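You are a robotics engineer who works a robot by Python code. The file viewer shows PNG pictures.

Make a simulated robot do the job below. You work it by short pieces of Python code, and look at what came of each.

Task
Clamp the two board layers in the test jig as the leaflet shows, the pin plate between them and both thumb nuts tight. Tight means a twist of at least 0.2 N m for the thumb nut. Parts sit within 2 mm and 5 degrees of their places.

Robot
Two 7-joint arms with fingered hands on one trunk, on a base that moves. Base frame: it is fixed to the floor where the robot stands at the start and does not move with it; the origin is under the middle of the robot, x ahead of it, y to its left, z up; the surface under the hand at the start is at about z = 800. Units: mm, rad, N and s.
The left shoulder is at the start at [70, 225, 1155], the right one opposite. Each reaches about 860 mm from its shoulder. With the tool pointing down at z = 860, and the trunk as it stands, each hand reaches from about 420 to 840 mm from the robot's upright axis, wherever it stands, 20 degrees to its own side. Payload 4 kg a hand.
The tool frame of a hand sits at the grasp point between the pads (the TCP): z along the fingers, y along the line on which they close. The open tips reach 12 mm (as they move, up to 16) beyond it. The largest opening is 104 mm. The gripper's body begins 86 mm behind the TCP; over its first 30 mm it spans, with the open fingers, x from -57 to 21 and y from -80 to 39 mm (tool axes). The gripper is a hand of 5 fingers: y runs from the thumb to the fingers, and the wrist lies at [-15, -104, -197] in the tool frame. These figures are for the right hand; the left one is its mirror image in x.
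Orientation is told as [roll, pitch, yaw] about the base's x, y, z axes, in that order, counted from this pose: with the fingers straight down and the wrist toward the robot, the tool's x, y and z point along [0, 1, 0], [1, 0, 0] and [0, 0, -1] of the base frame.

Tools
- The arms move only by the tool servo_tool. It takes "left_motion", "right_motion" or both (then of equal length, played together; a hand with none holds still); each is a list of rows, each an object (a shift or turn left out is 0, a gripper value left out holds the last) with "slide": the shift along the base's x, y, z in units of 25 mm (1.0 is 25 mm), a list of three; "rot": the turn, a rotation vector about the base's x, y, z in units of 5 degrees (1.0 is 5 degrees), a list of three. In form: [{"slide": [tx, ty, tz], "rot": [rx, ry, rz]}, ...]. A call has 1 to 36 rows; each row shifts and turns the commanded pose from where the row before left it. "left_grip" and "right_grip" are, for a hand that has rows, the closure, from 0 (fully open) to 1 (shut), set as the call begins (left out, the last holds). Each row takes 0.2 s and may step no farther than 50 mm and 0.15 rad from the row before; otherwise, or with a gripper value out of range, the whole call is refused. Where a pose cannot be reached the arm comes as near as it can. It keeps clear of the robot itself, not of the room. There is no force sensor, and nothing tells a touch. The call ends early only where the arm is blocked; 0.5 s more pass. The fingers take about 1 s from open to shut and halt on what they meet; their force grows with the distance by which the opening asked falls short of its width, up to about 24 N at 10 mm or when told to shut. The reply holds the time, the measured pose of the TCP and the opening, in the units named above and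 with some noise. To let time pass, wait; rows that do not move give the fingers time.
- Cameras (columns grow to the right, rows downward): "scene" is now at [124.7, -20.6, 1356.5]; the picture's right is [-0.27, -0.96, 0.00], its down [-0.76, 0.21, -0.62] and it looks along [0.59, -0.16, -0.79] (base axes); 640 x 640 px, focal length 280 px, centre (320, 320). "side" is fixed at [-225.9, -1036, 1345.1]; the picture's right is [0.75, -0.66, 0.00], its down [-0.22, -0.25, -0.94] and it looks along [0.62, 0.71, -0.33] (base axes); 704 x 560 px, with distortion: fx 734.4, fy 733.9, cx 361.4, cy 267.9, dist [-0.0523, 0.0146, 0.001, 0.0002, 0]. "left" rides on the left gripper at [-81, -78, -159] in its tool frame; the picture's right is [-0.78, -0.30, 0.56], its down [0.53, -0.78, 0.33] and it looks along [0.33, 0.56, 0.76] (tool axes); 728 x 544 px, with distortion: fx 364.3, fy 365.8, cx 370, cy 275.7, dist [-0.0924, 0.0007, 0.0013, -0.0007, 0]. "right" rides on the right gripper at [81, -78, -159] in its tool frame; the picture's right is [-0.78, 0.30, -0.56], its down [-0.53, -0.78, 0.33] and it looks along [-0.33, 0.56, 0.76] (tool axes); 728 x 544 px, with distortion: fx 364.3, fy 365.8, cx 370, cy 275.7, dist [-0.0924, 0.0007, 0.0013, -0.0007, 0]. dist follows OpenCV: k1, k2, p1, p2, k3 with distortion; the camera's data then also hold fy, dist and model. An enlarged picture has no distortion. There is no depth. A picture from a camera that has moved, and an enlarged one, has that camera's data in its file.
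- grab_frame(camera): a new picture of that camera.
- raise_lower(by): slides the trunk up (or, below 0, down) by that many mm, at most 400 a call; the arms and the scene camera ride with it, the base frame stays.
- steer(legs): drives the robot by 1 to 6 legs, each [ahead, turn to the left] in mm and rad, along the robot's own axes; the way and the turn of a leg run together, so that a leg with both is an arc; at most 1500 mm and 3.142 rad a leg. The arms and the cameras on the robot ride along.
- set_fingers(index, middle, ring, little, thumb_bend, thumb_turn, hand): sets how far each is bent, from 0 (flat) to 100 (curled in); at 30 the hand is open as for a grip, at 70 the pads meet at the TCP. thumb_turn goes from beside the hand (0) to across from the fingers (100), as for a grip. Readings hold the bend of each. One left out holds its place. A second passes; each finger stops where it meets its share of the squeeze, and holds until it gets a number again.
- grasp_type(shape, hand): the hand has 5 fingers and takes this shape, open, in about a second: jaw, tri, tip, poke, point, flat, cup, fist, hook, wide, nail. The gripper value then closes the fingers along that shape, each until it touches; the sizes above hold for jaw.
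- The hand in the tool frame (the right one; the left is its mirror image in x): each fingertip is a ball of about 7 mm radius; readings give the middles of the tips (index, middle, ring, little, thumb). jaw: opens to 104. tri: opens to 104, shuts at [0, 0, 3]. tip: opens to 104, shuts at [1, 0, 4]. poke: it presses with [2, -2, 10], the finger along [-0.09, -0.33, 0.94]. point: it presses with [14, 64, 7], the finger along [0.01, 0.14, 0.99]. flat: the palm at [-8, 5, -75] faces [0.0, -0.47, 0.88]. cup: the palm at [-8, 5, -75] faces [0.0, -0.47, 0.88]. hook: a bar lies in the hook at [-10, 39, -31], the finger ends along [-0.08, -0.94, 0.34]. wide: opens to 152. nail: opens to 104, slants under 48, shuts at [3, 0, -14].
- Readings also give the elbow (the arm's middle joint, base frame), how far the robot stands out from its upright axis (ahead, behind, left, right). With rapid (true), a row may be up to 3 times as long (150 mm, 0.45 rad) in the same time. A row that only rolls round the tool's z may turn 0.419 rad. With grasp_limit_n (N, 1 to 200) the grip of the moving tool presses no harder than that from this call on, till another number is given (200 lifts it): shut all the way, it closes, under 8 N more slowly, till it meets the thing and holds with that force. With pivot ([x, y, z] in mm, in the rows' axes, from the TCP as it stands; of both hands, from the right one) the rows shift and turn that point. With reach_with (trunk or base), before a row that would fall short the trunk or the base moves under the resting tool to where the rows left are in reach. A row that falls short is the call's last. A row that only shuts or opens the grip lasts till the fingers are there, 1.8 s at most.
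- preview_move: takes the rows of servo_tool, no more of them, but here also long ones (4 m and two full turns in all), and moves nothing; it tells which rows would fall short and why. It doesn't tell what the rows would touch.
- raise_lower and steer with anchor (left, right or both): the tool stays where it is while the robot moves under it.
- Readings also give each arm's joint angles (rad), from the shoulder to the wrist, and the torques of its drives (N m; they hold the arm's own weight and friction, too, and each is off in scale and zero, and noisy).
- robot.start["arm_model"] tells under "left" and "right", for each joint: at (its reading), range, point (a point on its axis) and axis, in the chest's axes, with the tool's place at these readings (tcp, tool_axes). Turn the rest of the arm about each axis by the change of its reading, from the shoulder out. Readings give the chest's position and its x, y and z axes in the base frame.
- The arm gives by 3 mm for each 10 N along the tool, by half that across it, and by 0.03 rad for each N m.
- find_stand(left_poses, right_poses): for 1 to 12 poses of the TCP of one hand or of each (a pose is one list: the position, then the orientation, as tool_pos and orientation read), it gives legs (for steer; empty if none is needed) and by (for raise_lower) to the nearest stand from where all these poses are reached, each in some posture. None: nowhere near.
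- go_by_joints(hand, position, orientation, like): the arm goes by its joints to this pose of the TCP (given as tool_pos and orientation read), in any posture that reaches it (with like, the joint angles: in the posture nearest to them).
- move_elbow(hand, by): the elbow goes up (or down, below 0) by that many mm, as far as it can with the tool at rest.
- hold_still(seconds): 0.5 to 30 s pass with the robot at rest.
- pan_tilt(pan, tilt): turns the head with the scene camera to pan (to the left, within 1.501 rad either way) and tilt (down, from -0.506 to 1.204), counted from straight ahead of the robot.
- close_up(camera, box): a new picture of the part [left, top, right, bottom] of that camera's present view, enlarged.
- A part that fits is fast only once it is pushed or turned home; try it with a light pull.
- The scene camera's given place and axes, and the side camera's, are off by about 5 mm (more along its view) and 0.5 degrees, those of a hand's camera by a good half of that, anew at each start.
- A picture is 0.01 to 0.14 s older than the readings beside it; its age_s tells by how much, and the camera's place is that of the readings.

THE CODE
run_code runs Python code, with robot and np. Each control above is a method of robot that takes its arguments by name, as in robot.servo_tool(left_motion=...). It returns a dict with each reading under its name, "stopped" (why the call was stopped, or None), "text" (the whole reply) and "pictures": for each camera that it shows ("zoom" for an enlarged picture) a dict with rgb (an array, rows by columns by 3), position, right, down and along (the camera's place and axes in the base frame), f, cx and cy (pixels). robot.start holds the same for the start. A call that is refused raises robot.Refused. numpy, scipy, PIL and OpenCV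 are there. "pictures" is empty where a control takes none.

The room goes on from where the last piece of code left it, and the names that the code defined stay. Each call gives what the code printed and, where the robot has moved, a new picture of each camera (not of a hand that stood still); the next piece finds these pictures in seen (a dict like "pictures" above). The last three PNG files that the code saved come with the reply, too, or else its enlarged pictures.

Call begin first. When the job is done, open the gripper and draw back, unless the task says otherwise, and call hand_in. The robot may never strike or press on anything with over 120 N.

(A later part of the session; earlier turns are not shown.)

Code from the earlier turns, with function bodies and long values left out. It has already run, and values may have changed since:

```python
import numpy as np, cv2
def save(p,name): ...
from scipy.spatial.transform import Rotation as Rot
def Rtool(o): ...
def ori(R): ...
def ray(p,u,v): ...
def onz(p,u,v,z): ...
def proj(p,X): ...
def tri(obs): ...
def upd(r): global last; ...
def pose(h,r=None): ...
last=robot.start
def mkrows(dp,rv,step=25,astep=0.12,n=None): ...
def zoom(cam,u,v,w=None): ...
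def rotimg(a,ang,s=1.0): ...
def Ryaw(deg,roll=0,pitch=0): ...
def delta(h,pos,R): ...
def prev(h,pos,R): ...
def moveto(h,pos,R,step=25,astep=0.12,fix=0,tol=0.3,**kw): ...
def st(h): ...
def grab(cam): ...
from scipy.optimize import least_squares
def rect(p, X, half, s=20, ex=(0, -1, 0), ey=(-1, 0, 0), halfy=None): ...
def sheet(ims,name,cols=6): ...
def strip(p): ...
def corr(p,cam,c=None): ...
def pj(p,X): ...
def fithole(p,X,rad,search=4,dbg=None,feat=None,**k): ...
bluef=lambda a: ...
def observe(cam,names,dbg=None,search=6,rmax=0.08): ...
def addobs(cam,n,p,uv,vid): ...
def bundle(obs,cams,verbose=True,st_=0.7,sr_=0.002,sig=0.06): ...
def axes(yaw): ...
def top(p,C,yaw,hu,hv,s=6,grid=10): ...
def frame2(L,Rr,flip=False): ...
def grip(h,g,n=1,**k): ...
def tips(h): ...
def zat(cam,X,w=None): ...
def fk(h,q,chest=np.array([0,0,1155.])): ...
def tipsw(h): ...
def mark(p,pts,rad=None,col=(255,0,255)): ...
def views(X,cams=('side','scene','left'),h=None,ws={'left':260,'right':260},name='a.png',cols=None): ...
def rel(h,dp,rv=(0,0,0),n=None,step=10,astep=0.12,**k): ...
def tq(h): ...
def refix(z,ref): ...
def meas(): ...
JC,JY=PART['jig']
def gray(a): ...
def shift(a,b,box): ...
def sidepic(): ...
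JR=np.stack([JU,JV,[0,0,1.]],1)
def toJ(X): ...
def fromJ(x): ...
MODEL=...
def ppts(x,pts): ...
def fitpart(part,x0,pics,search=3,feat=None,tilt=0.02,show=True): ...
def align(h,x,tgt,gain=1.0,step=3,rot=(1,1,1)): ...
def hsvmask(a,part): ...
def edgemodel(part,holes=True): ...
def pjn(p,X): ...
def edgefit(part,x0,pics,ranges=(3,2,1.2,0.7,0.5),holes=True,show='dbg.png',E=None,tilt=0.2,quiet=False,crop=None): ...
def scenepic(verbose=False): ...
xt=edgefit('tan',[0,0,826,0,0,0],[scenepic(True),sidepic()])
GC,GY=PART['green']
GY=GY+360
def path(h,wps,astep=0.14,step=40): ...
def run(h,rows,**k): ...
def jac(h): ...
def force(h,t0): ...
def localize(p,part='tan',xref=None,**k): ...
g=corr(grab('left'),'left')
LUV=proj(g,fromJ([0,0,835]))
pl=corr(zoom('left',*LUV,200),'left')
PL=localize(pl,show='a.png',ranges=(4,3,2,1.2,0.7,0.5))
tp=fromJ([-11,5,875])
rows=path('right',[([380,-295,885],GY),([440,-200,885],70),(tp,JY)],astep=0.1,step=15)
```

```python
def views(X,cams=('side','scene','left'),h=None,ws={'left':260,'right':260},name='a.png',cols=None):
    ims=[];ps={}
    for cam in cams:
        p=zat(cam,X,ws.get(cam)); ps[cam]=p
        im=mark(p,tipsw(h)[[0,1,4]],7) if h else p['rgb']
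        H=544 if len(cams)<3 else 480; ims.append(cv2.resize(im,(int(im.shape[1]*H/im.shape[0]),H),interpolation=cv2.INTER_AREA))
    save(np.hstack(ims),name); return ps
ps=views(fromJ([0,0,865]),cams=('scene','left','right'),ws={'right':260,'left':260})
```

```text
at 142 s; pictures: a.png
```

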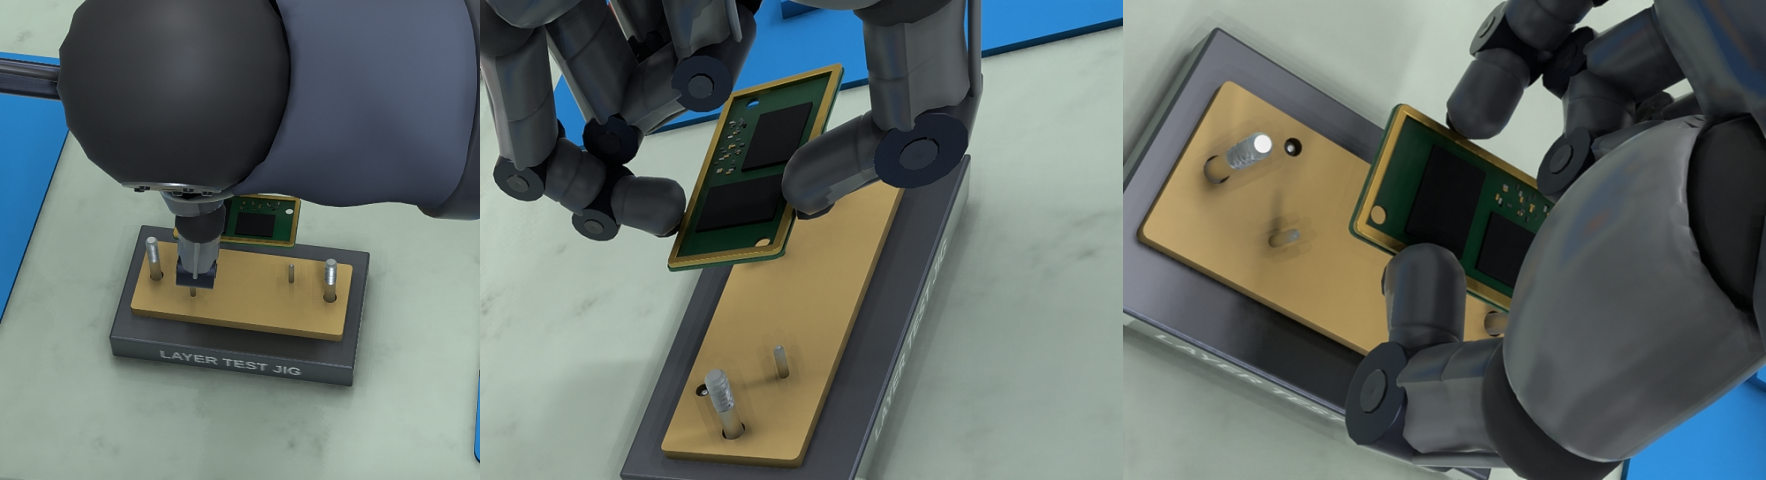

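```python
def handpic(cam,X,w,wloc=260):
    # zoomed picture with the camera pose refined on the seated tan plate
    g=corr(grab(cam),cam)
    p=corr(zoom(cam,*proj(g,fromJ([0,0,828])),wloc),cam)
    q=localize(p,show=None,ranges=(4,3,2,1.2,0.7,0.5),quiet=QUIET,tilt=0.02)
    z=zoom(cam,*proj(refix(g,q),X),w)
    return refix(z,q)
QUIET=False
Xc=fromJ([0,0,887])
A=handpic('left',Xc,150);B=handpic('right',Xc+JR@[-8,0,0],150);Sx=scenepic()
save(A,'a.png');save(B,'b.png');save(cv2.resize(Sx['rgb'][100:300,200:400],None,fx=3,fy=3,interpolation=cv2.INTER_CUBIC),'c.png')
```

```text
tan n [210] inl 0.98 pos [  0.81   0.77 824.03] rot [ 0.55  0.05 -0.  ] holes [  0.81   0.78 824.06] [  0.81   0.77 823.99]
tan n [170] inl 0.98 pos [  0.25   0.49 824.98] rot [ 0.41 -0.19 -0.09] holes [  0.25   0.56 824.83] [  0.25   0.42 825.13]
at 142 s; pictures: a.png, b.png, c.png
```

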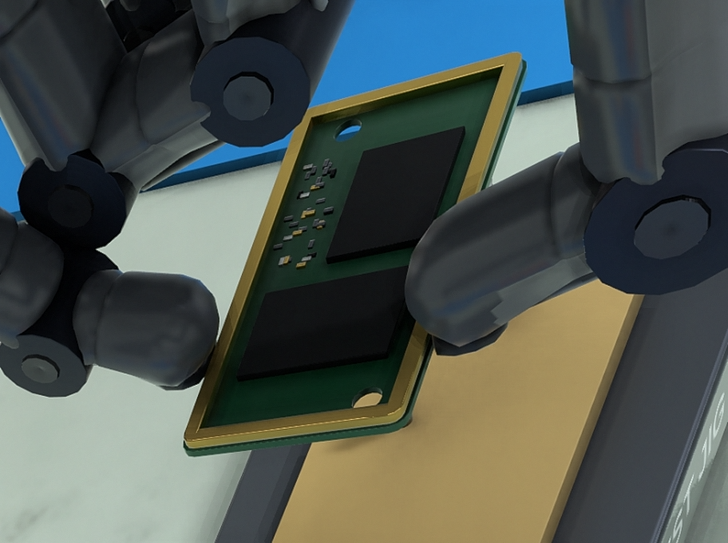

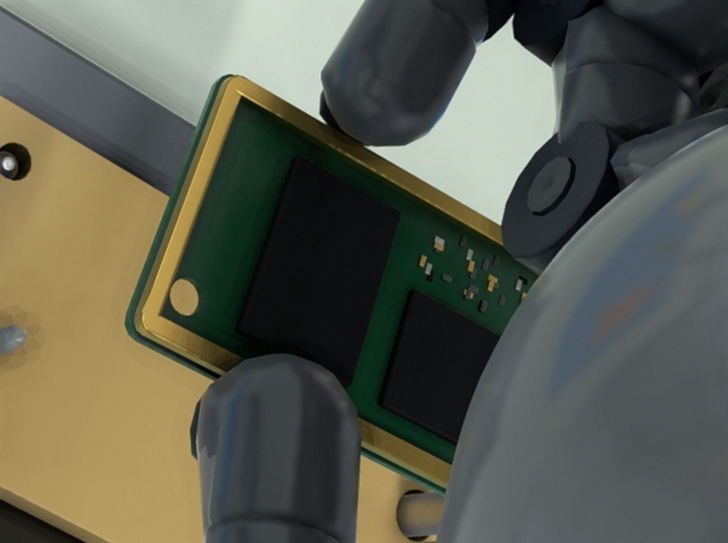

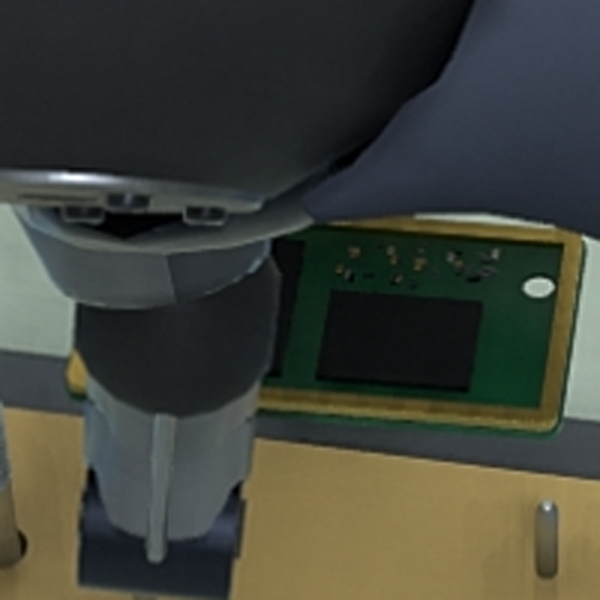

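```python
def sc3(u,v): return (200+u/3,100+v/3)
pts=dict(hA=[(A,368,397),(B,184,297)],hB=[(A,348,128),(Sx,*sc3(539,286))],
 rimFL=[(A,199,429),(B,241,96)],rimNL=[(A,388,404),(B,159,315)],rimNR=[(A,503,65),(Sx,*sc3(541,411))],rimFR=[(A,311,117),(Sx,*sc3(562,241))],
 chipFL=[(A,236,376),(B,296,155)],chipNL=[(A,387,354),(B,238,333)],chipFR=[(A,265,293),(B,401,211)],c2FL=[(A,326,258),(B,412,289),(Sx,*sc3(331,290))],c2NR=[(A,466,127),(Sx,*sc3(470,386))],c2FR=[(A,363,152),(Sx,*sc3(484,301))])
G={}
for n,o in pts.items():
    X,e=tri(o);G[n]=toJ(X);print(n,G[n],e)
n1=np.cross(G['rimNR']-G['rimFL'],G['rimFR']-G['rimNL']);n1/=np.linalg.norm(n1);print(n1)
e=G['hB']-G['hA'];print(np.linalg.norm(e))
Rb=Rot.align_vectors([n1,e/np.linalg.norm(e)],[[0,0,1],np.array([48,16,0])/50.6])[0]
cb=(G['hA']+G['hB'])/2+Rb.apply([0,1,0]);xg=np.r_[cb,Rb.as_rotvec()];print(xg[:3],np.degrees(xg[3:]))
for n in G: print(n,Rb.inv().apply(G[n]-cb))
```

```text
hA [-24.32 -11.11 884.13] [0.16, 0.16]
hB [ 23.61   6.53 884.37] [0.55, 0.55]
rimFL [-26.81  10.97 884.17] [0.18, 0.18]
rimNL [-26.27 -14.2  884.63] [0.08, 0.08]
rimNR [ 26.85 -12.73 885.72] [0.58, 0.58]
rimFR [ 25.43  12.16 886.03] [0.4, 0.4]
chipFL [-18.68   8.33 884.67] [0.22, 0.22]
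chipNL [-17.32 -11.35 883.87] [0.25, 0.25]
chipFR [ -4.8    9.01 885.03] [0.11, 0.11]
c2FL [ -0.33   1.83 884.74] [0.44, 0.05, 0.46]
c2NR [ 18.11 -10.44 885.21] [0.21, 0.21]
c2FR [ 17.68   2.6  885.03] [0.4, 0.4]
[-0.03  0.    1.  ]
51.064728942262654
[ -0.39  -1.29 884.24] [-0.33 -1.04  1.77]
hA [-24.22  -9.07   0.27]
hB [24.22  7.07 -0.27]
rimFL [-26.03  13.07   0.48]
rimNL [-26.26 -12.11   0.79]
rimNR [ 26.9  -12.28   0.92]
rimFR [26.25 12.64  1.39]
chipFL [-17.98  10.18   0.81]
chipNL [-17.24  -9.53  -0.12]
chipFR [-4.08 10.42  0.92]
c2FL [0.16 3.12 0.52]
c2NR [18.22 -9.72  0.58]
c2FR [18.19  3.33  0.48]
at 142 s; pictures: none, as the robot has not moved
```

```python
def classes(a):
    h=cv2.cvtColor(cv2.GaussianBlur(a,(0,0),0.8),cv2.COLOR_RGB2HSV).astype(int);H,S_,V=h[...,0],h[...,1],h[...,2]
    return dict(green=(H>=50)&(H<=95)&(S_>85)&(V>18),gold=(H>=12)&(H<=40)&(S_>70)&(V>35),black=(V<75)&(S_<85),
                blue=(H>=103)&(H<=124)&(S_>90)&(V>25),white=(S_<45)&(V>75),any=np.ones(H.shape,bool),
                notblue=~((H>=106)&(H<=124)&(S_>90)&(V>25)))
def boxedges(u0,u1,v0,v1,zface,zaway,cin,cout,inward=False,step=1.2,m=1.2):
    E=[]
    for (a,b,t,n) in [((u0+m,v0),(u1-m,v0),(1,0),(0,-1)),((u0+m,v1),(u1-m,v1),(1,0),(0,1)),((u0,v0+m),(u0,v1-m),(0,1),(-1,0)),((u1,v0+m),(u1,v1-m),(0,1),(1,0))]:
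        L=np.hypot(b[0]-a[0],b[1]-a[1])
        for s in np.linspace(0,1,max(2,int(L/step))):
            E.append(dict(p=(a[0]+s*(b[0]-a[0]),a[1]+s*(b[1]-a[1])),t=t,n=n,w=(-n[0],-n[1]) if inward else n,zf=zface,za=zaway,cin=cin,cout=cout))
    return E
# z entries index into the height list
EM={'green':(boxedges(-26.5,26.5,-12.5,12.5,0,1,'green','gold',True)+boxedges(-18,-4,-10,10,0,2,'black','green')+boxedges(0,18,-10,3,0,2,'black','green'),[0,1.4,1.0])}
def efit(part,x0,pics,ranges=(2.5,1.6,1.0,0.6,0.4),show='dbg.png',freeh=False,tilt=0.2,crop=42):
    E,hs=EM[part];hs=np.array(hs,float);x=np.array(x0,float);x0=x.copy();h0=hs.copy()
    P2=np.array([e['p'] for e in E]);T=np.array([e['t']+(0,) for e in E],float);N=np.array([e['n']+(0,) for e in E],float);Wn=np.array([e['w']+(0,) for e in E],float)
    zf=np.array([e['zf'] for e in E]);za=np.array([e['za'] for e in E]);cin=np.array([e['cin'] for e in E]);cout=np.array([e['cout'] for e in E])
    pre=[(cv2.GaussianBlur(p['rgb'].astype(np.float32),(0,0),0.8),{k:v.astype(np.float32) for k,v in classes(p['rgb']).items()}) for p in pics]
    for rg in ranges:
        meas=[];Rw=JR@Rot.from_rotvec(x[3:6]).as_matrix()
        for p,(f,m) in zip(pics,pre):
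            X=ppts(x,np.c_[P2,0*zf]);face=np.einsum('ij,ij->i',Wn@Rw.T,p['position']-X)>0
            zi=np.where(face,zf,za);X=ppts(x,np.c_[P2,hs[zi]])
            uv,w=pjn(p,X);t=pjn(p,X+T@Rw.T*0.1)[0]-uv;t/=np.linalg.norm(t,axis=1)[:,None];n=np.stack([-t[:,1],t[:,0]],1)
            n*=np.sign(np.einsum('ij,ij->i',n,pjn(p,X+N@Rw.T*0.1)[0]-uv))[:,None]
            sc=np.mean(p['f']/w);ks=np.arange(-rg*sc-1,rg*sc+1.01,0.5)
            U=(uv[:,0:1]+ks*n[:,0:1]-.5).astype(np.float32);V=(uv[:,1:2]+ks*n[:,1:2]-.5).astype(np.float32)
            g=np.linalg.norm(np.gradient(cv2.remap(f,U,V,cv2.INTER_LINEAR),axis=1),axis=2)*2
            ins=np.zeros_like(g);out=np.zeros_like(g);dd=2.8
            for k in set(cin): ins[cin==k]=cv2.remap(m[k],(U-dd*n[:,0:1]).astype(np.float32),(V-dd*n[:,1:2]).astype(np.float32),cv2.INTER_LINEAR)[cin==k]
            for k in set(cout): out[cout==k]=cv2.remap(m[k],(U+dd*n[:,0:1]).astype(np.float32),(V+dd*n[:,1:2]).astype(np.float32),cv2.INTER_LINEAR)[cout==k]
            pk=np.zeros_like(g);pk[:,1:-1]=(g[:,1:-1]>=g[:,:-2])&(g[:,1:-1]>=g[:,2:])
            s=pk*(g>2.5)*np.sqrt(g)*(ins>0.5)*(out>0.5)*np.exp(-(ks/(rg*sc))**2)
            k=s.argmax(1);ok=(s.max(1)>0)&(uv[:,0]>3)&(uv[:,1]>3)&(uv[:,0]<f.shape[1]-3)&(uv[:,1]<f.shape[0]-3)
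            i=np.where(ok)[0];k=k[i];den=g[i,k-1]-2*g[i,k]+g[i,k+1];sub=0.5*(g[i,k-1]-g[i,k+1])/np.minimum(den,-1e-6)
            meas.append((p,i,uv[i]+((ks[k]+np.clip(sub,-1,1)*0.5))[:,None]*n[i],n[i],sc,zi))
        def res(y):
            hh=np.r_[0,y[6:]]
            r=[np.einsum('ij,ij->i',pjn(p,ppts(y,np.c_[P2[i],hh[zi[i]]]))[0]-q,n)/sc for p,i,q,n,sc,zi in meas if len(i)]
            return np.concatenate(r+[(y[3:5]-x0[3:5])/tilt*0.3,(y[:3]-x0[:3])*0.01,(y[6:]-h0[1:])*(0.3 if freeh else 30)])
        s=least_squares(res,np.r_[x,hs[1:]],loss='cauchy',f_scale=max(0.12,rg/5),x_scale=[1,1,1,.02,.02,.02]+[1]*(len(hs)-1));x=s.x[:6];hs[1:]=s.x[6:]
    r=s.fun[:-4-len(hs)]
    off=[toJ(ppts(x,[pt])[0])-toJ(ppts(xt,[pt])[0])*[1,1,0] for pt,_ in MODEL[part][:2]] if part in MODEL else []
    print(part,'n',[len(m[1]) for m in meas],'inl %.2f'%np.mean(np.abs(r)<0.25),'pos',x[:3],'rot',np.degrees(x[3:6]),'holes',*off,hs if freeh else '')
    if show:
        ims=[]
        for p,i,q,n,sc,zi in meas:
            uv,_=pjn(p,ppts(x,np.c_[P2,hs[zi]]));c0=uv.mean(0);z=300/(crop*sc)
            M=np.array([[z,0,300-z*(c0[0]-.5)],[0,z,250-z*(c0[1]-.5)]]);im=cv2.warpAffine(p['rgb'],M,(600,500),flags=cv2.INTER_CUBIC)
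            for j,a in enumerate(uv): cv2.circle(im,tuple(np.round((M@np.r_[a-.5,1])*8).astype(int)),7,(0,255,0) if j in i else (255,0,255),-1,cv2.LINE_AA,3)
            for a in pjn(p,ppts(xt,[(-24,-9,13.8),(24,7,13.8)]))[0]: cv2.drawMarker(im,tuple(np.round(M@np.r_[a-.5,1]).astype(int)),(255,0,0),cv2.MARKER_CROSS,7,1)
            ims.append(im)
        save(np.hstack(ims),show)
    return x
xg=efit('green',xg,[A,B,Sx],freeh=True,show=None)
TG=lambda z:np.r_[xt[0],xt[1],z,0,0,xt[5]]
xg=align('right',xg,TG(848),step=6); st('right')
def pics3(x,w=150,cams=('left','right')): return [handpic(c,fromJ(x[:3]),w) for c in cams]+[scenepic()]
pp=pics3(xg)
xg=efit('green',xg,pp,freeh=True)
```

```text
green n [110, 63, 70] inl 0.96 pos [ -0.23  -0.88 884.06] rot [-0.25 -1.4   2.1 ] holes [ -0.24  -1.68 883.52] [ -0.9    0.17 884.61] [0.   1.32 1.  ]
right [507.5 -88.7 840.1] [  1.26   0.06 -25.9 ] w 22.2 q [ 0.99  0.47 -1.3   1.96  0.43 -1.84  1.68] t 143.6
tan n [164] inl 0.95 pos [  0.57   0.6  824.61] rot [ 0.23 -0.49 -0.09] holes [  0.57   0.67 824.23] [  0.57   0.53 825.  ]
tan n [95] inl 0.71 pos [  0.04  -0.18 831.65] rot [ 3.72 -9.69  0.36] holes [  0.69  -0.21 824.06] [ -0.6   -0.15 839.23]
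green n [127, 7, 57] inl 0.97 pos [  0.12   0.92 847.28] rot [-0.65  0.15  1.56] holes [  0.02   0.35 847.45] [ -0.47   1.74 847.14] [0.   1.23 1.01]
at 144 s; pictures: scene, right, side, dbg.png
```

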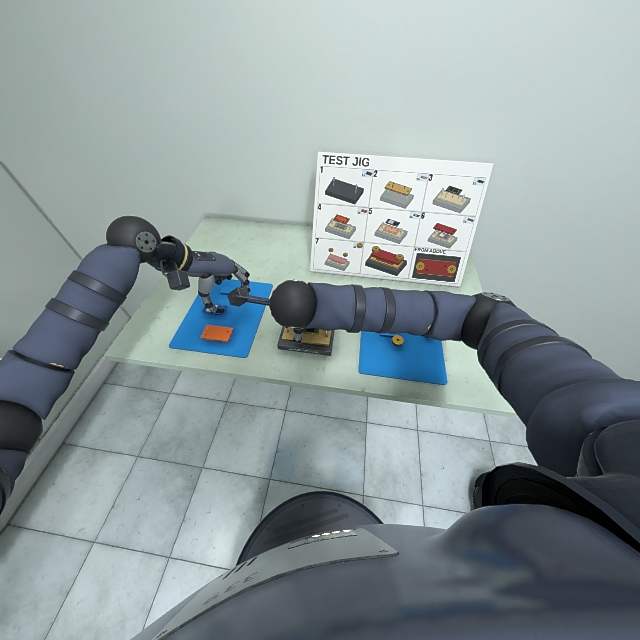

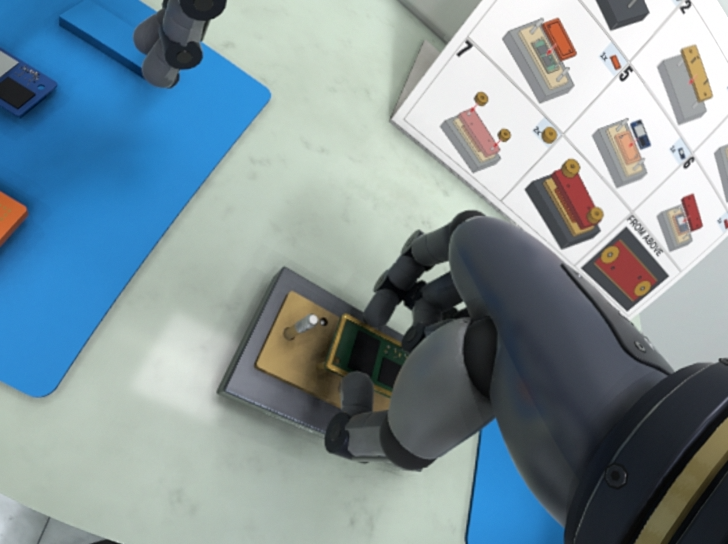

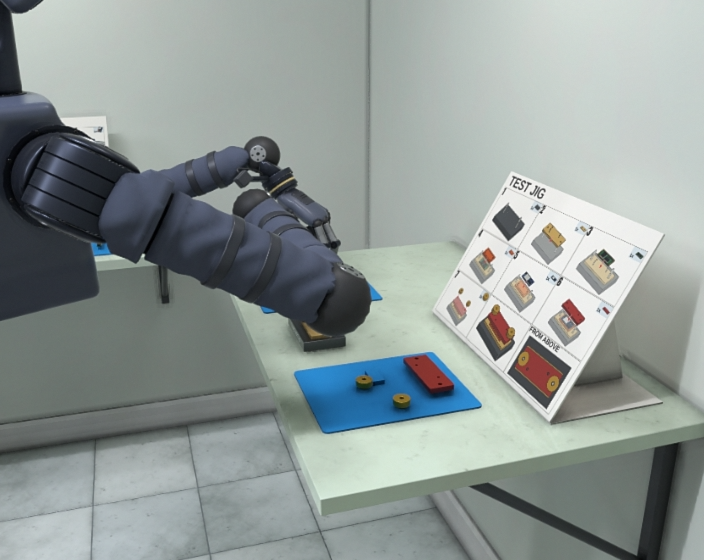

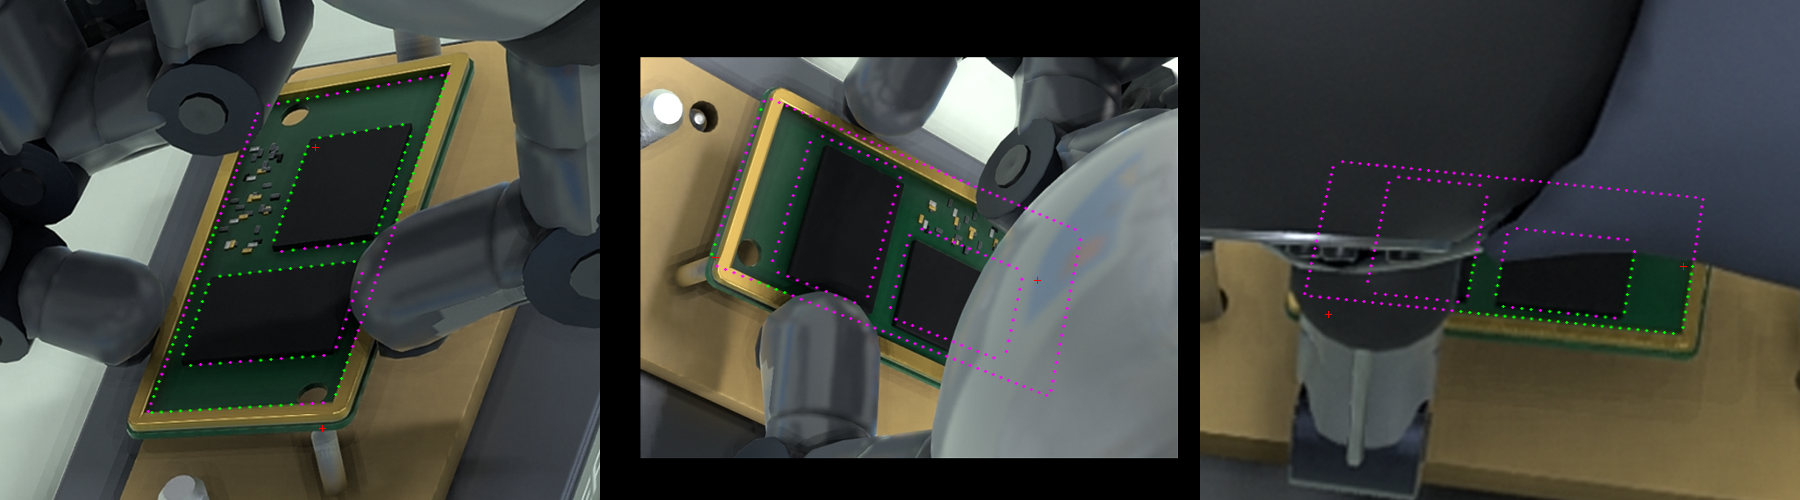

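```python
def localize(p,part='tan',xref=None,ranges=(3,2,1.2,0.7,0.5),quiet=False,show=None,st_=1.2,sr_=0.003,E=None):
    # refine the camera pose on the seated plate, with a prior from the readings
    xref=xt if xref is None else xref
    Pm,Tm,Nm,K=E or edgemodel(part,True)
    f=cv2.GaussianBlur(p['rgb'].astype(np.float32),(0,0),0.8);m=hsvmask(p['rgb'],part).astype(np.float32)
    Rw=JR@Rot.from_rotvec(xref[3:6]).as_matrix();X=ppts(xref,Pm);c=np.zeros(6);p0=strip(p)
    for rg in ranges:
        q=corr(p0,None,c)
        uv,w=pjn(q,X);t=pjn(q,X+Tm@Rw.T*0.1)[0]-uv;t/=np.linalg.norm(t,axis=1)[:,None];n=np.stack([-t[:,1],t[:,0]],1)
        face=np.einsum('ij,ij->i',Nm@Rw.T,q['position']-X)/np.linalg.norm(q['position']-X,axis=1)
        o=np.where((K==1)[:,None],pjn(q,X-Rw[:,2]*0.1)[0],pjn(q,X+Nm@Rw.T*0.1)[0])-uv
        n*=np.sign(np.einsum('ij,ij->i',n,o))[:,None];vis=(K!=1)|(face>0.05)
        sc=np.mean(p['f']/w);ks=np.arange(-rg*sc-1,rg*sc+1.01,0.5)
        U=(uv[:,0:1]+ks*n[:,0:1]-.5).astype(np.float32);V=(uv[:,1:2]+ks*n[:,1:2]-.5).astype(np.float32)
        g=np.linalg.norm(np.gradient(cv2.remap(f,U,V,cv2.INTER_LINEAR),axis=1),axis=2)*2
        ins=cv2.remap(m,(U-2.5*n[:,0:1]).astype(np.float32),(V-2.5*n[:,1:2]).astype(np.float32),cv2.INTER_LINEAR)
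        out=cv2.remap(m,(U+3*n[:,0:1]).astype(np.float32),(V+3*n[:,1:2]).astype(np.float32),cv2.INTER_LINEAR)
        pk=np.zeros_like(g);pk[:,1:-1]=(g[:,1:-1]>=g[:,:-2])&(g[:,1:-1]>=g[:,2:])
        inner=(K==0)&(face>0.05)
        s=pk*(g>4)*np.sqrt(g)*(ins>0.6)*np.exp(-(ks/(rg*sc))**2)*np.where(inner[:,None],out>0.5,np.where((K==2)[:,None],1,out<0.5))
        k=s.argmax(1);ok=vis&(s.max(1)>0)&(uv[:,0]>3)&(uv[:,1]>3)&(uv[:,0]<f.shape[1]-3)&(uv[:,1]<f.shape[0]-3)
        i=np.where(ok)[0];k=k[i];den=g[i,k-1]-2*g[i,k]+g[i,k+1];sub=np.clip(0.5*(g[i,k-1]-g[i,k+1])/np.minimum(den,-1e-6),-1,1)
        tg=uv[i]+(ks[k]+sub*0.5)[:,None]*n[i]
        def res(y):
            r=np.einsum('ij,ij->i',pjn(corr(p0,None,y),X[i])[0]-tg,n[i])/sc
            fs=max(0.12,rg/5); r=np.sign(r)*fs*np.sqrt(np.log1p((r/fs)**2))
            return np.r_[r,y/np.r_[st_,st_,st_,sr_,sr_,sr_]*0.25]
        s=least_squares(res,c,x_scale=[1,1,1,.004,.004,.004]);c=s.x
    if not quiet: print('  loc n',len(i),'inl %.2f'%np.mean(np.abs(s.fun[:-6])<0.15),c[:3],np.degrees(c[3:]))
    return corr(p,None,c)
def handpic(cam,X,w,wloc=260,**k):
    g=corr(grab(cam),cam)
    p=corr(zoom(cam,*proj(g,fromJ([0,0,828])),wloc),cam)
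    q=localize(p,quiet=QUIET,**k)
    z=zoom(cam,*proj(refix(g,q),X),w)
    return refix(z,q)
pp=pics3(xg)
xg=efit('green',xg,pp,freeh=True)
efit('green',xg,pp[:1],show=None);efit('green',xg,pp[1:2],show=None);efit('green',xg,[pp[0],pp[2]],show=None)
print(np.abs(B['rgb'].astype(int)-pp[1]['rgb']).mean(),B['cx'],pp[1]['cx'])
```

```text
loc n 162 inl 0.94 [-0.34 -1.36 -1.21] [-0.09 -0.03  0.2 ]
  loc n 139 inl 0.98 [ 0.54 -0.55  0.5 ] [-0.02 -0.01  0.02]
green n [125, 76, 57] inl 0.98 pos [  0.16   0.83 847.22] rot [-0.36 -0.6   1.36] holes [  0.02   0.33 847.03] [ -0.41   1.57 847.42] [0.   1.26 0.77]
green n [129] inl 0.94 pos [  0.5    0.99 846.61] rot [-0.32 -0.59  1.39] holes [  0.36   0.48 846.42] [ -0.07   1.74 846.81] 
green n [78] inl 0.99 pos [  0.28   0.98 846.86] rot [0.01 0.12 1.73] holes [  0.2    0.33 846.91] [ -0.34   1.86 846.81] 
green n [130, 57] inl 0.97 pos [  0.11   0.81 847.03] rot [-0.64 -0.38  1.47] holes [ -0.02   0.27 846.98] [ -0.48   1.59 847.11] 
49.060993564446605 351.2 305.9
at 144 s; pictures: dbg.png
```

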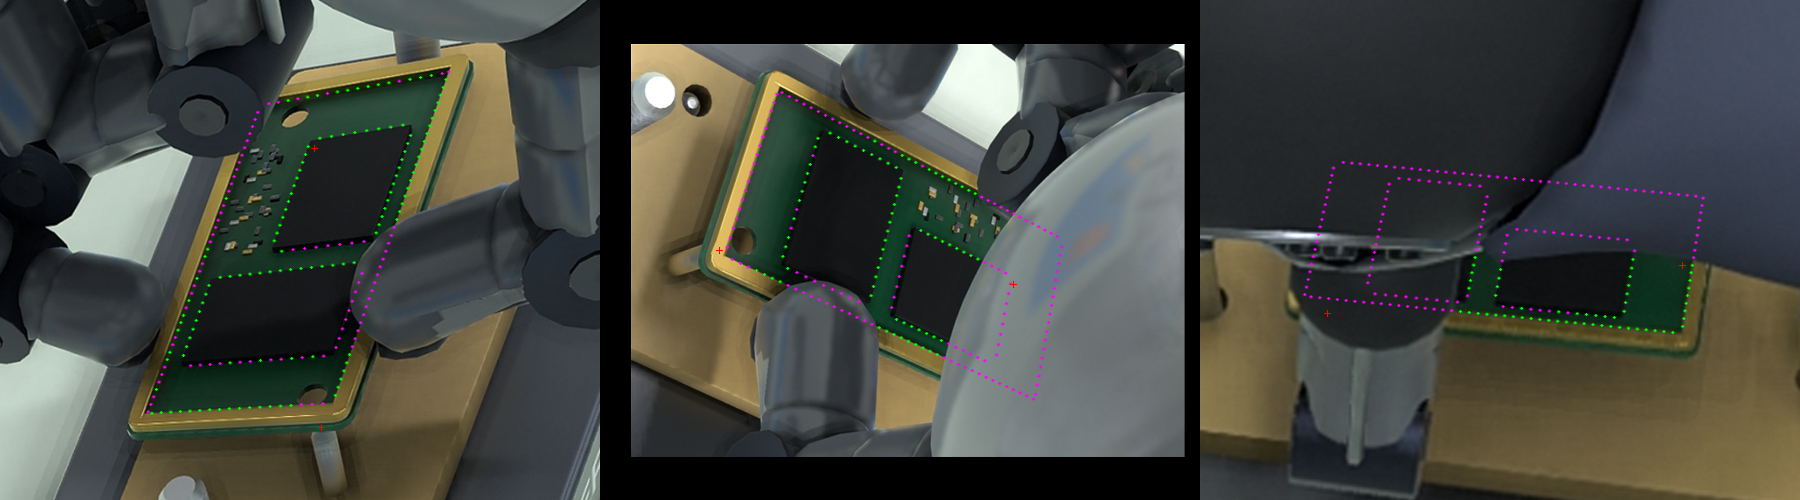

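```python
EM['green'][1][1:]=[1.25,0.95]
QUIET=True
for z in (844,843):
    xg=align('right',xg,TG(z),gain=0.9,step=2); st('right')
    pp=pics3(xg); xg=efit('green',xg,pp)
```

```text
right [505.8 -89.1 838.3] [  2.01  -0.34 -27.5 ] w 22.2 q [ 0.98  0.47 -1.3   1.96  0.42 -1.85  1.71] t 144.5
green n [132, 71, 46] inl 0.97 pos [  0.91   0.   844.85] rot [-0.25  0.11  0.05] holes [  0.55   0.06 844.94] [  0.51   0.19 844.78] 
right [506.9 -88.8 836.7] [  2.06  -0.74 -27.39] w 22.2 q [ 0.98  0.47 -1.31  1.96  0.4  -1.84  1.72] t 145.4
green n [119, 72, 40] inl 0.96 pos [  0.78  -0.77 842.99] rot [0.26 0.36 0.21] holes [  0.45  -0.79 843.1 ] [  0.36  -0.52 842.87]
at 145 s; pictures: scene, right, side, dbg.png
```

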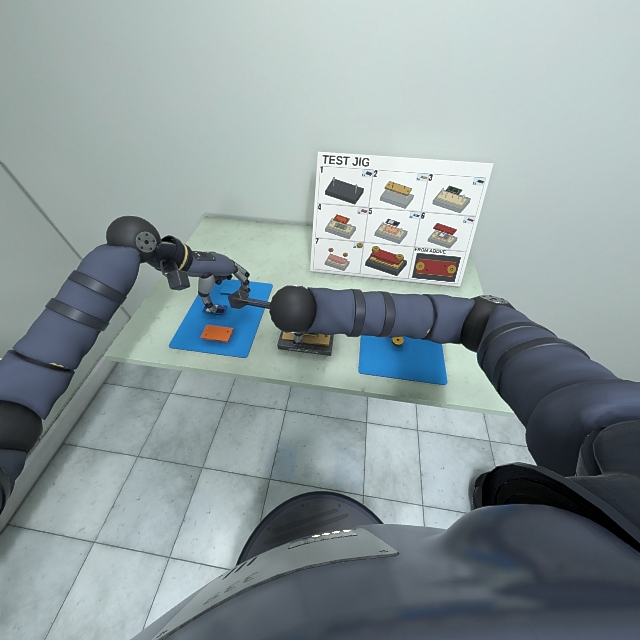

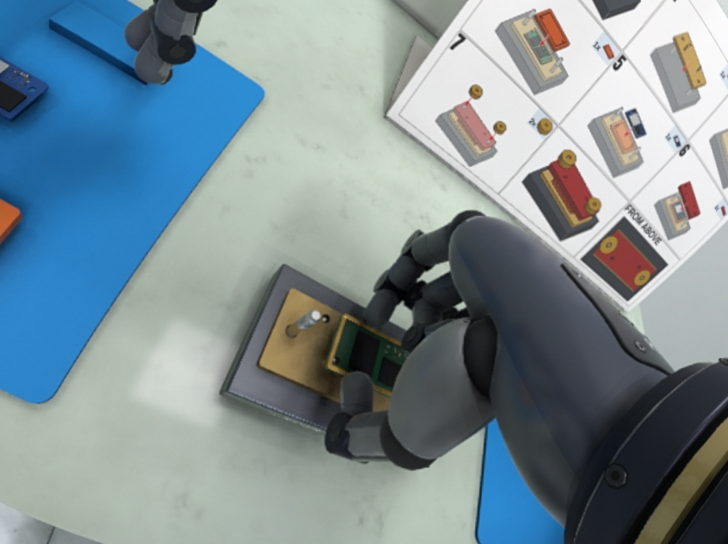

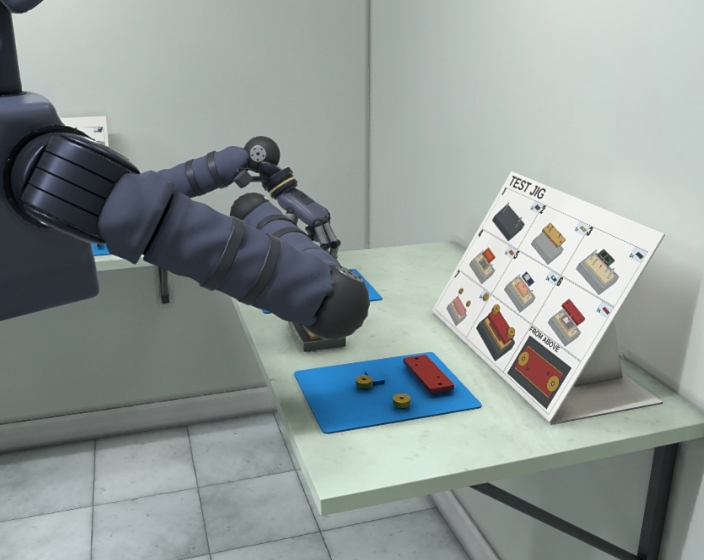

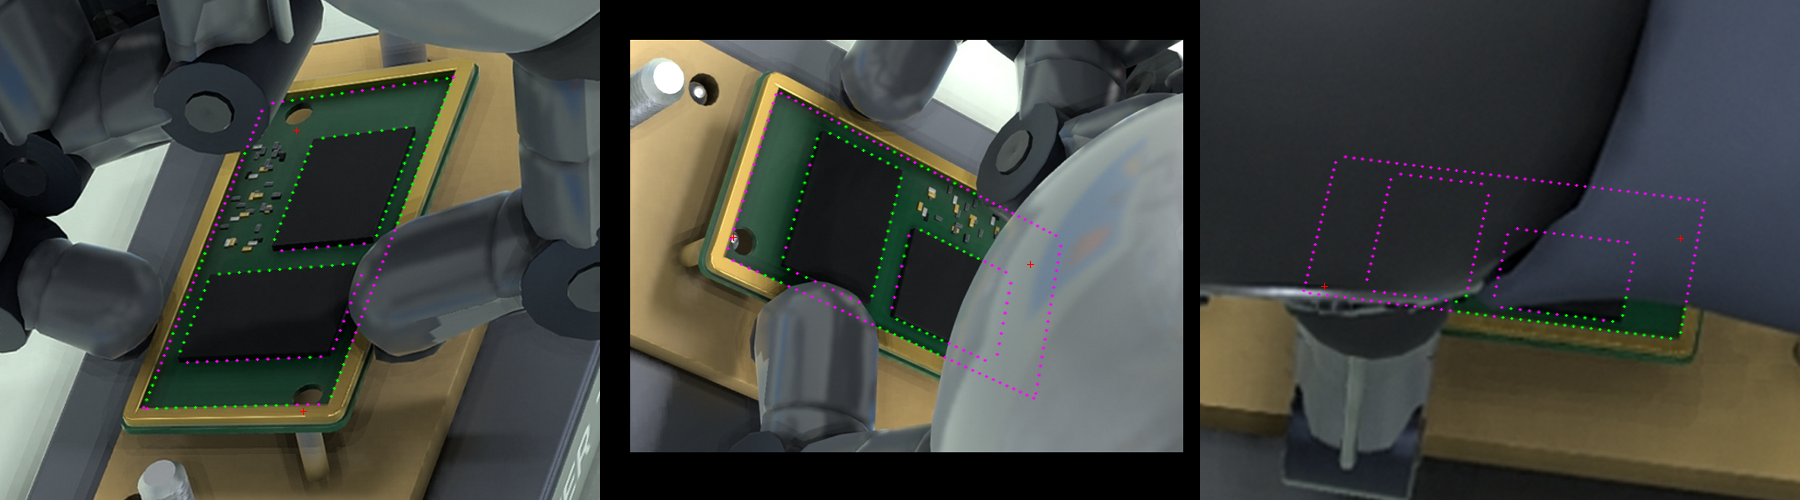

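```python
xg=align('right',xg,TG(842),gain=0.7,step=2,rot=(0,0,0)); pp=pics3(xg); xg=efit('green',xg,pp)
off=np.linalg.norm(xg[:2]-xt[:2])
if off<0.6:
    xg=align('right',xg,TG(839),gain=0.3,step=1,rot=(0,0,0)); pp=pics3(xg); xg=efit('green',xg,pp)
st('right')
```

```text
green n [129, 71, 38] inl 0.98 pos [ -0.46   0.08 841.17] rot [-0.21 -0.15 -0.05] holes [ -0.83   0.17 841.14] [ -0.84   0.23 841.21] 
right [508.  -87.8 833.2] [  2.12  -0.8  -27.44] w 22.2 q [ 0.98  0.47 -1.31  1.95  0.4  -1.84  1.71] t 146.3
at 146 s; pictures: scene, side, dbg.png
```

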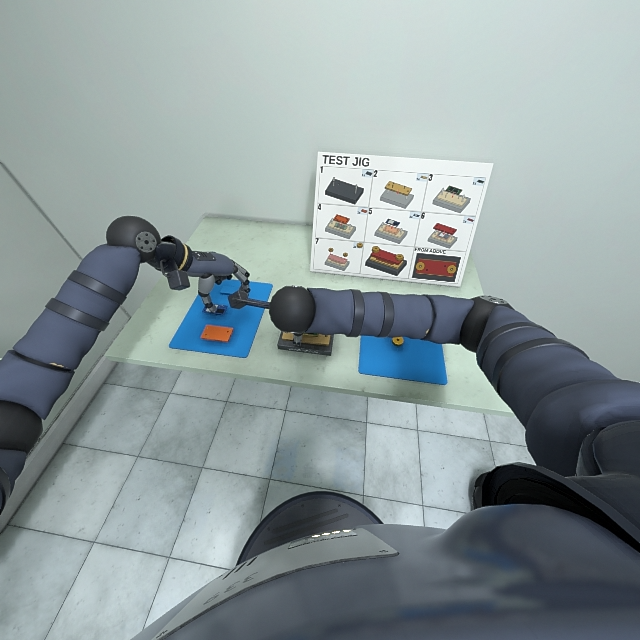

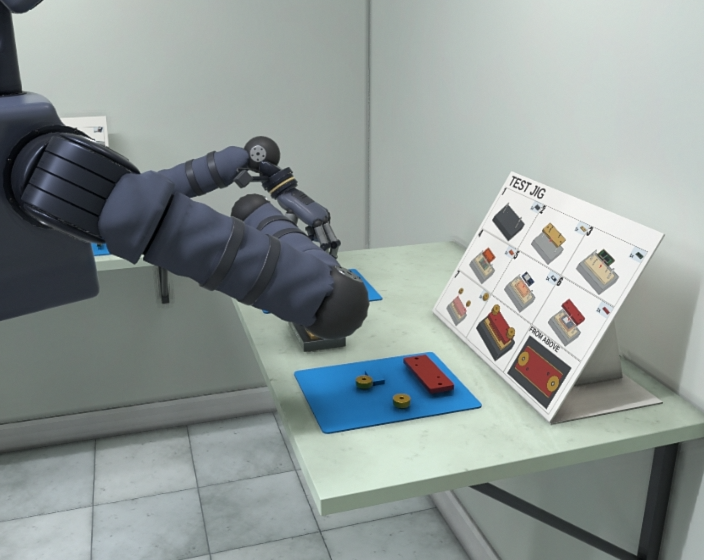

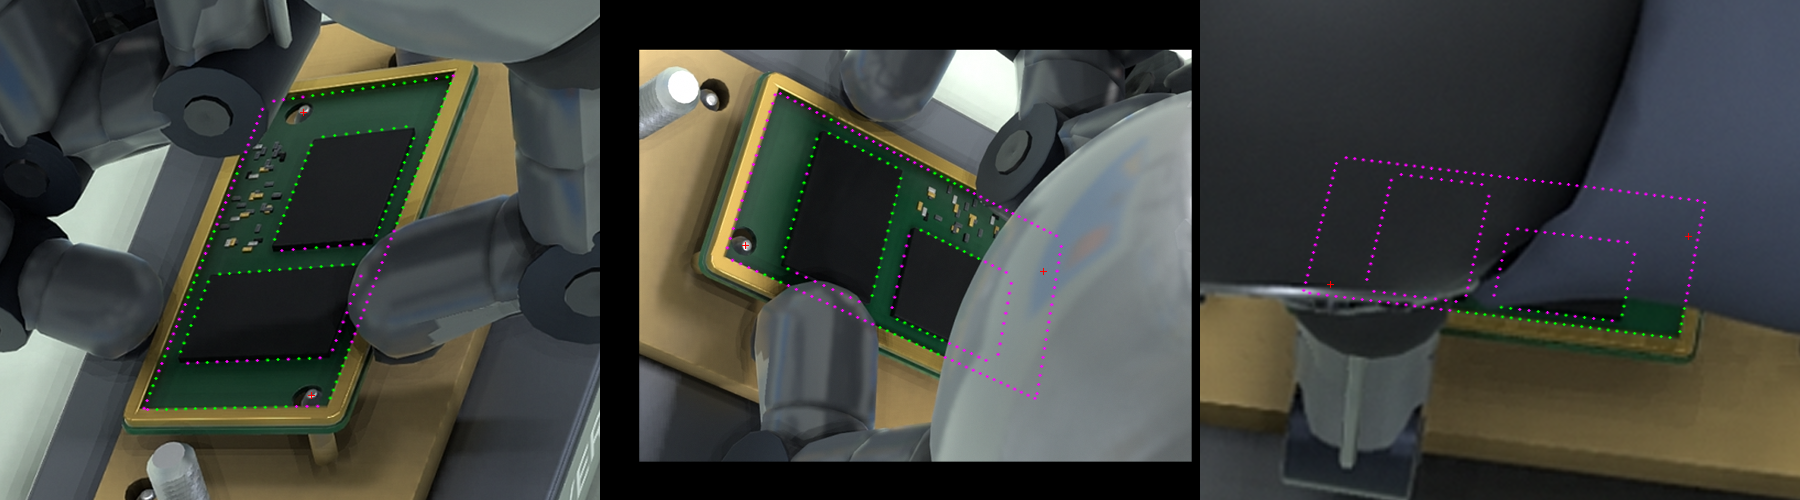

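```python
xg=align('right',xg,TG(839.3),gain=0.5,step=1,rot=(0,0,0)); pp=pics3(xg); xg=efit('green',xg,pp[:2]); st('right')
```

```text
green n [118, 68] inl 0.97 pos [  0.51  -0.22 839.71] rot [0.17 0.05 0.02] holes [  0.15  -0.16 839.71] [  0.11  -0.05 839.71] 
right [506.5 -90.3 831.8] [  2.12  -0.8  -27.44] w 22.2 q [ 0.97  0.47 -1.31  1.95  0.4  -1.84  1.72] t 147.2
at 147 s; pictures: scene, side, dbg.png
```

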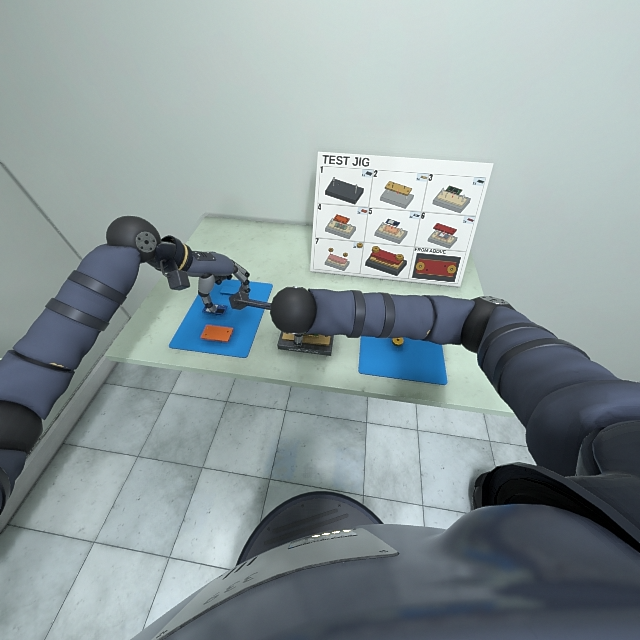

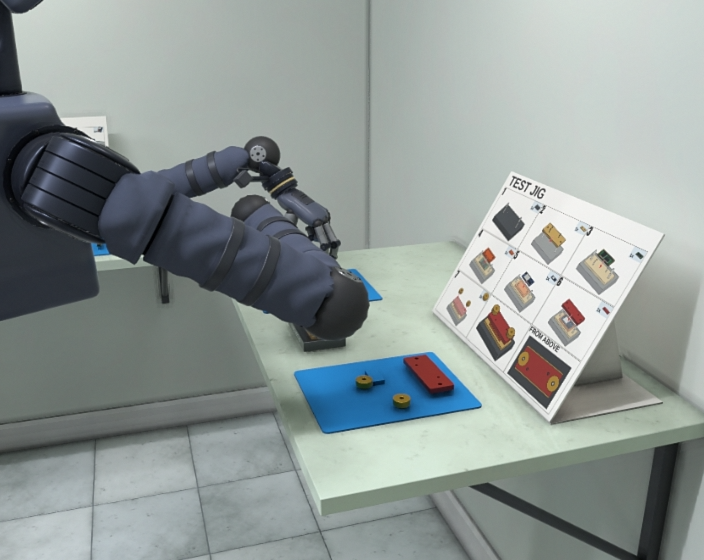

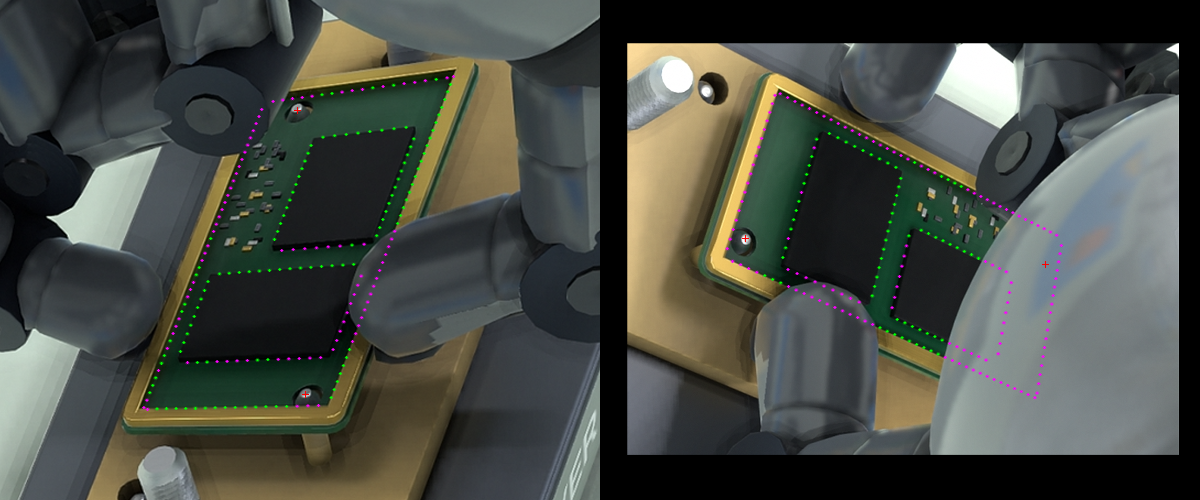

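```python
t0=tq('right')
for z in (837,834,831.5,829.8):
    xg=align('right',xg,TG(z),gain=0.3,step=1.5,rot=(0,0,0)); pp=pics3(xg); xg=efit('green',xg,pp[:2]); print('   ',pose('right')[0],force('right',t0))
    if np.abs(np.degrees(xg[3:5])).max()>4: break
```

```text
green n [123, 68] inl 0.96 pos [  0.14  -0.2  837.03] rot [-0.51  0.86 -0.64] holes [ -0.32   0.15 837.47] [ -0.18  -0.3  836.61] 
    [507.8 -87.9 830.6] [-0.48 -0.32  0.12]
green n [117, 71] inl 0.97 pos [  0.5    0.11 833.47] rot [-0.51  0.87 -0.69] holes [  0.03   0.48 833.92] [  0.18  -0.01 833.04] 
    [507.8 -91.1 826.2] [-0.91  0.04  1.32]
green n [118, 71] inl 0.96 pos [  0.11   0.04 832.13] rot [-0.44  1.1  -0.55] holes [ -0.33   0.34 832.66] [ -0.22  -0.03 831.62] 
    [508.2 -88.5 824.7] [-1.12  0.2   0.62]
green n [114, 70] inl 0.95 pos [  0.15  -0.29 829.88] rot [-0.73  1.   -0.41] holes [ -0.27  -0.04 830.42] [ -0.2   -0.29 829.38] 
    [508.2 -88.7 821.7] [-0.02 -0.07  0.2 ]
at 151 s; pictures: scene, right, side, dbg.png
```

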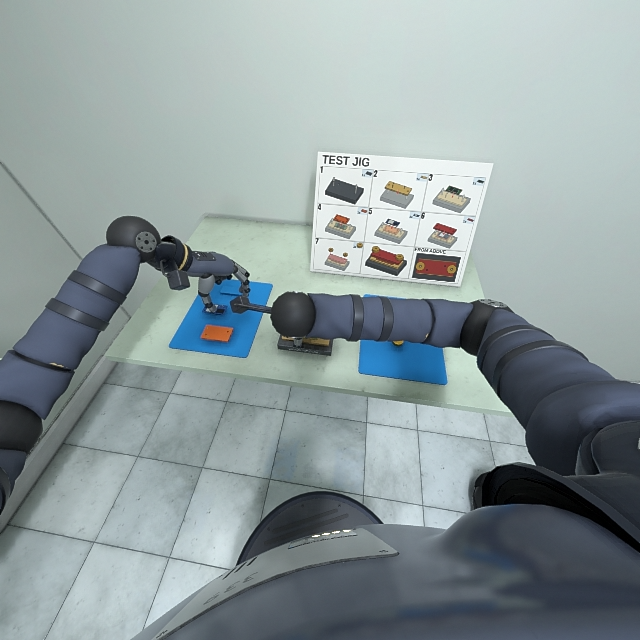

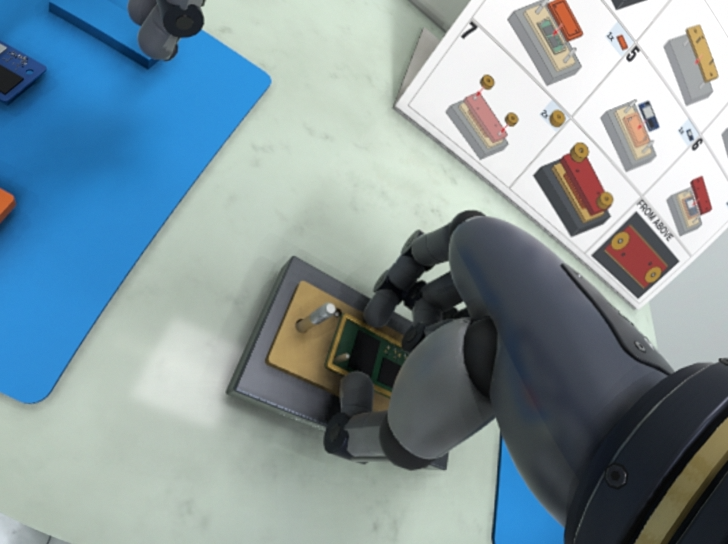

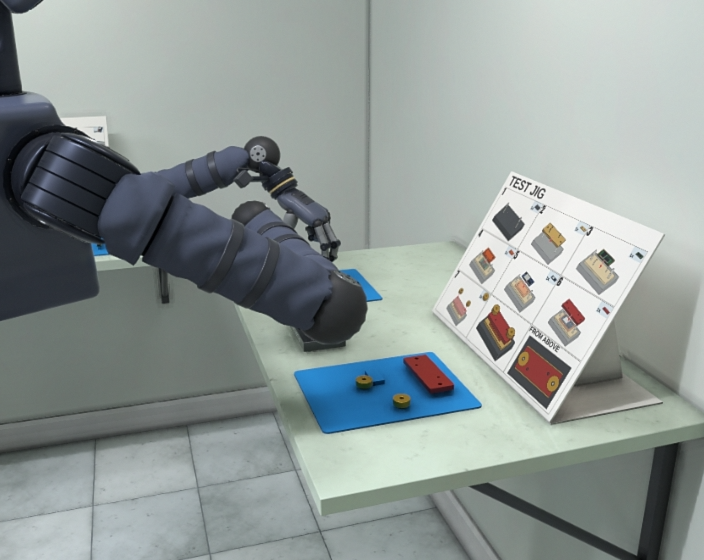

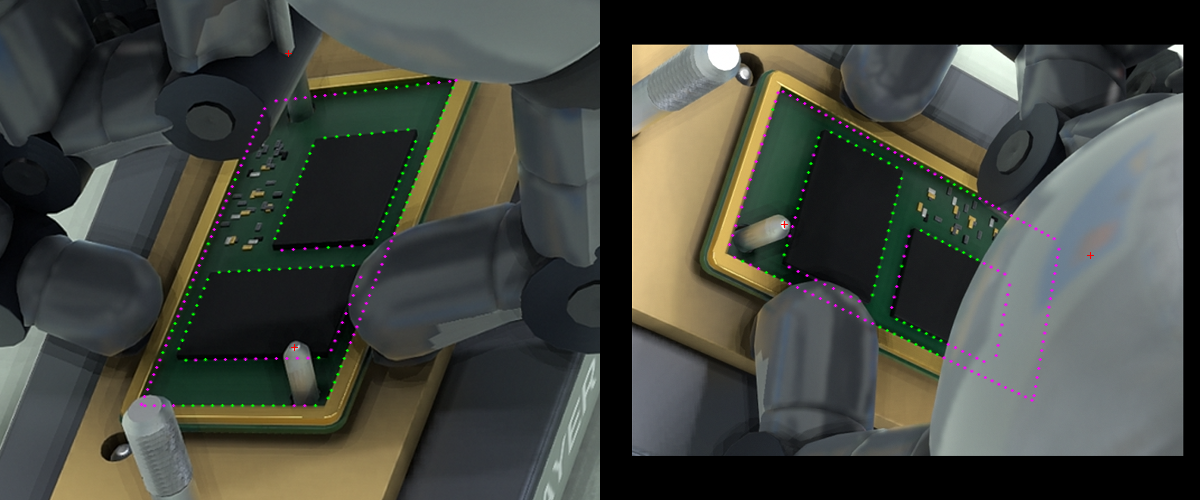

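```python
grip('right',0.57); tips('right'); print(force('right',t0))
rel('right',[0,0,12],step=4)
pp=pics3(xg); xg=efit('green',np.r_[xg[:2],827.6,0,0,0],pp[:2],show=None)
rel('right',[0,0,50],step=12)
moveto('right',[450,-260,960],Ryaw(-10)); st('right')
upd(robot.go_by_joints(hand='right',position=[420,-400,1100],orientation=[0,0,0],like=[0.3,2.05,-0.1,2.15,1.7,-1.0,0.6])); st('right')
pp=[handpic('left',fromJ([0,0,828]),150),scenepic(),sidepic()]
xt2=edgefit('tan',xt,pp[1:],show=None)
xg=efit('green',xg,pp)
```

```text
w 44.0 tips [[1.1, 30.2, -13.7], [-8.4, -4.0, -47.2], [-25.5, -5.6, -57.4], [-35.9, -9.2, -63.6], [0.9, -29.7, -15.1]] bend [61.0, 93.0, 96.0, 97.0, 40.0, 100.0]
[-0.21 -0.2  -0.01]
green n [113, 99] inl 0.94 pos [  0.44  -0.33 827.91] rot [-0.33 -0.1  -0.01] holes [  0.07  -0.26 827.92] [  0.04  -0.17 827.91] 
right [ 448.7 -259.1  961.2] [-0.17  0.29 -9.68] w 44.3 q [ 1.04  1.18 -0.98  2.38  0.89 -1.59  1.24] t 157.1
right [ 421.  -400.3 1099.5] [0.06 0.34 0.  ] w 44.3 q [ 0.48  1.98 -0.22  2.14  1.73 -1.04  0.52] t 159.2
tan n [235, 254] inl 0.89 pos [ -0.1   -0.26 826.32] rot [-0.07  0.02 -0.43] holes [ -0.09   0.07 826.34] [ -0.1   -0.59 826.3 ]
green n [150, 180, 152] inl 0.79 pos [  0.04  -0.12 827.89] rot [2.5  0.54 0.08] holes [ -0.31  -0.08 827.72] [ -0.36   0.08 827.97]
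at 159 s; pictures: scene, right, side, dbg.png
```

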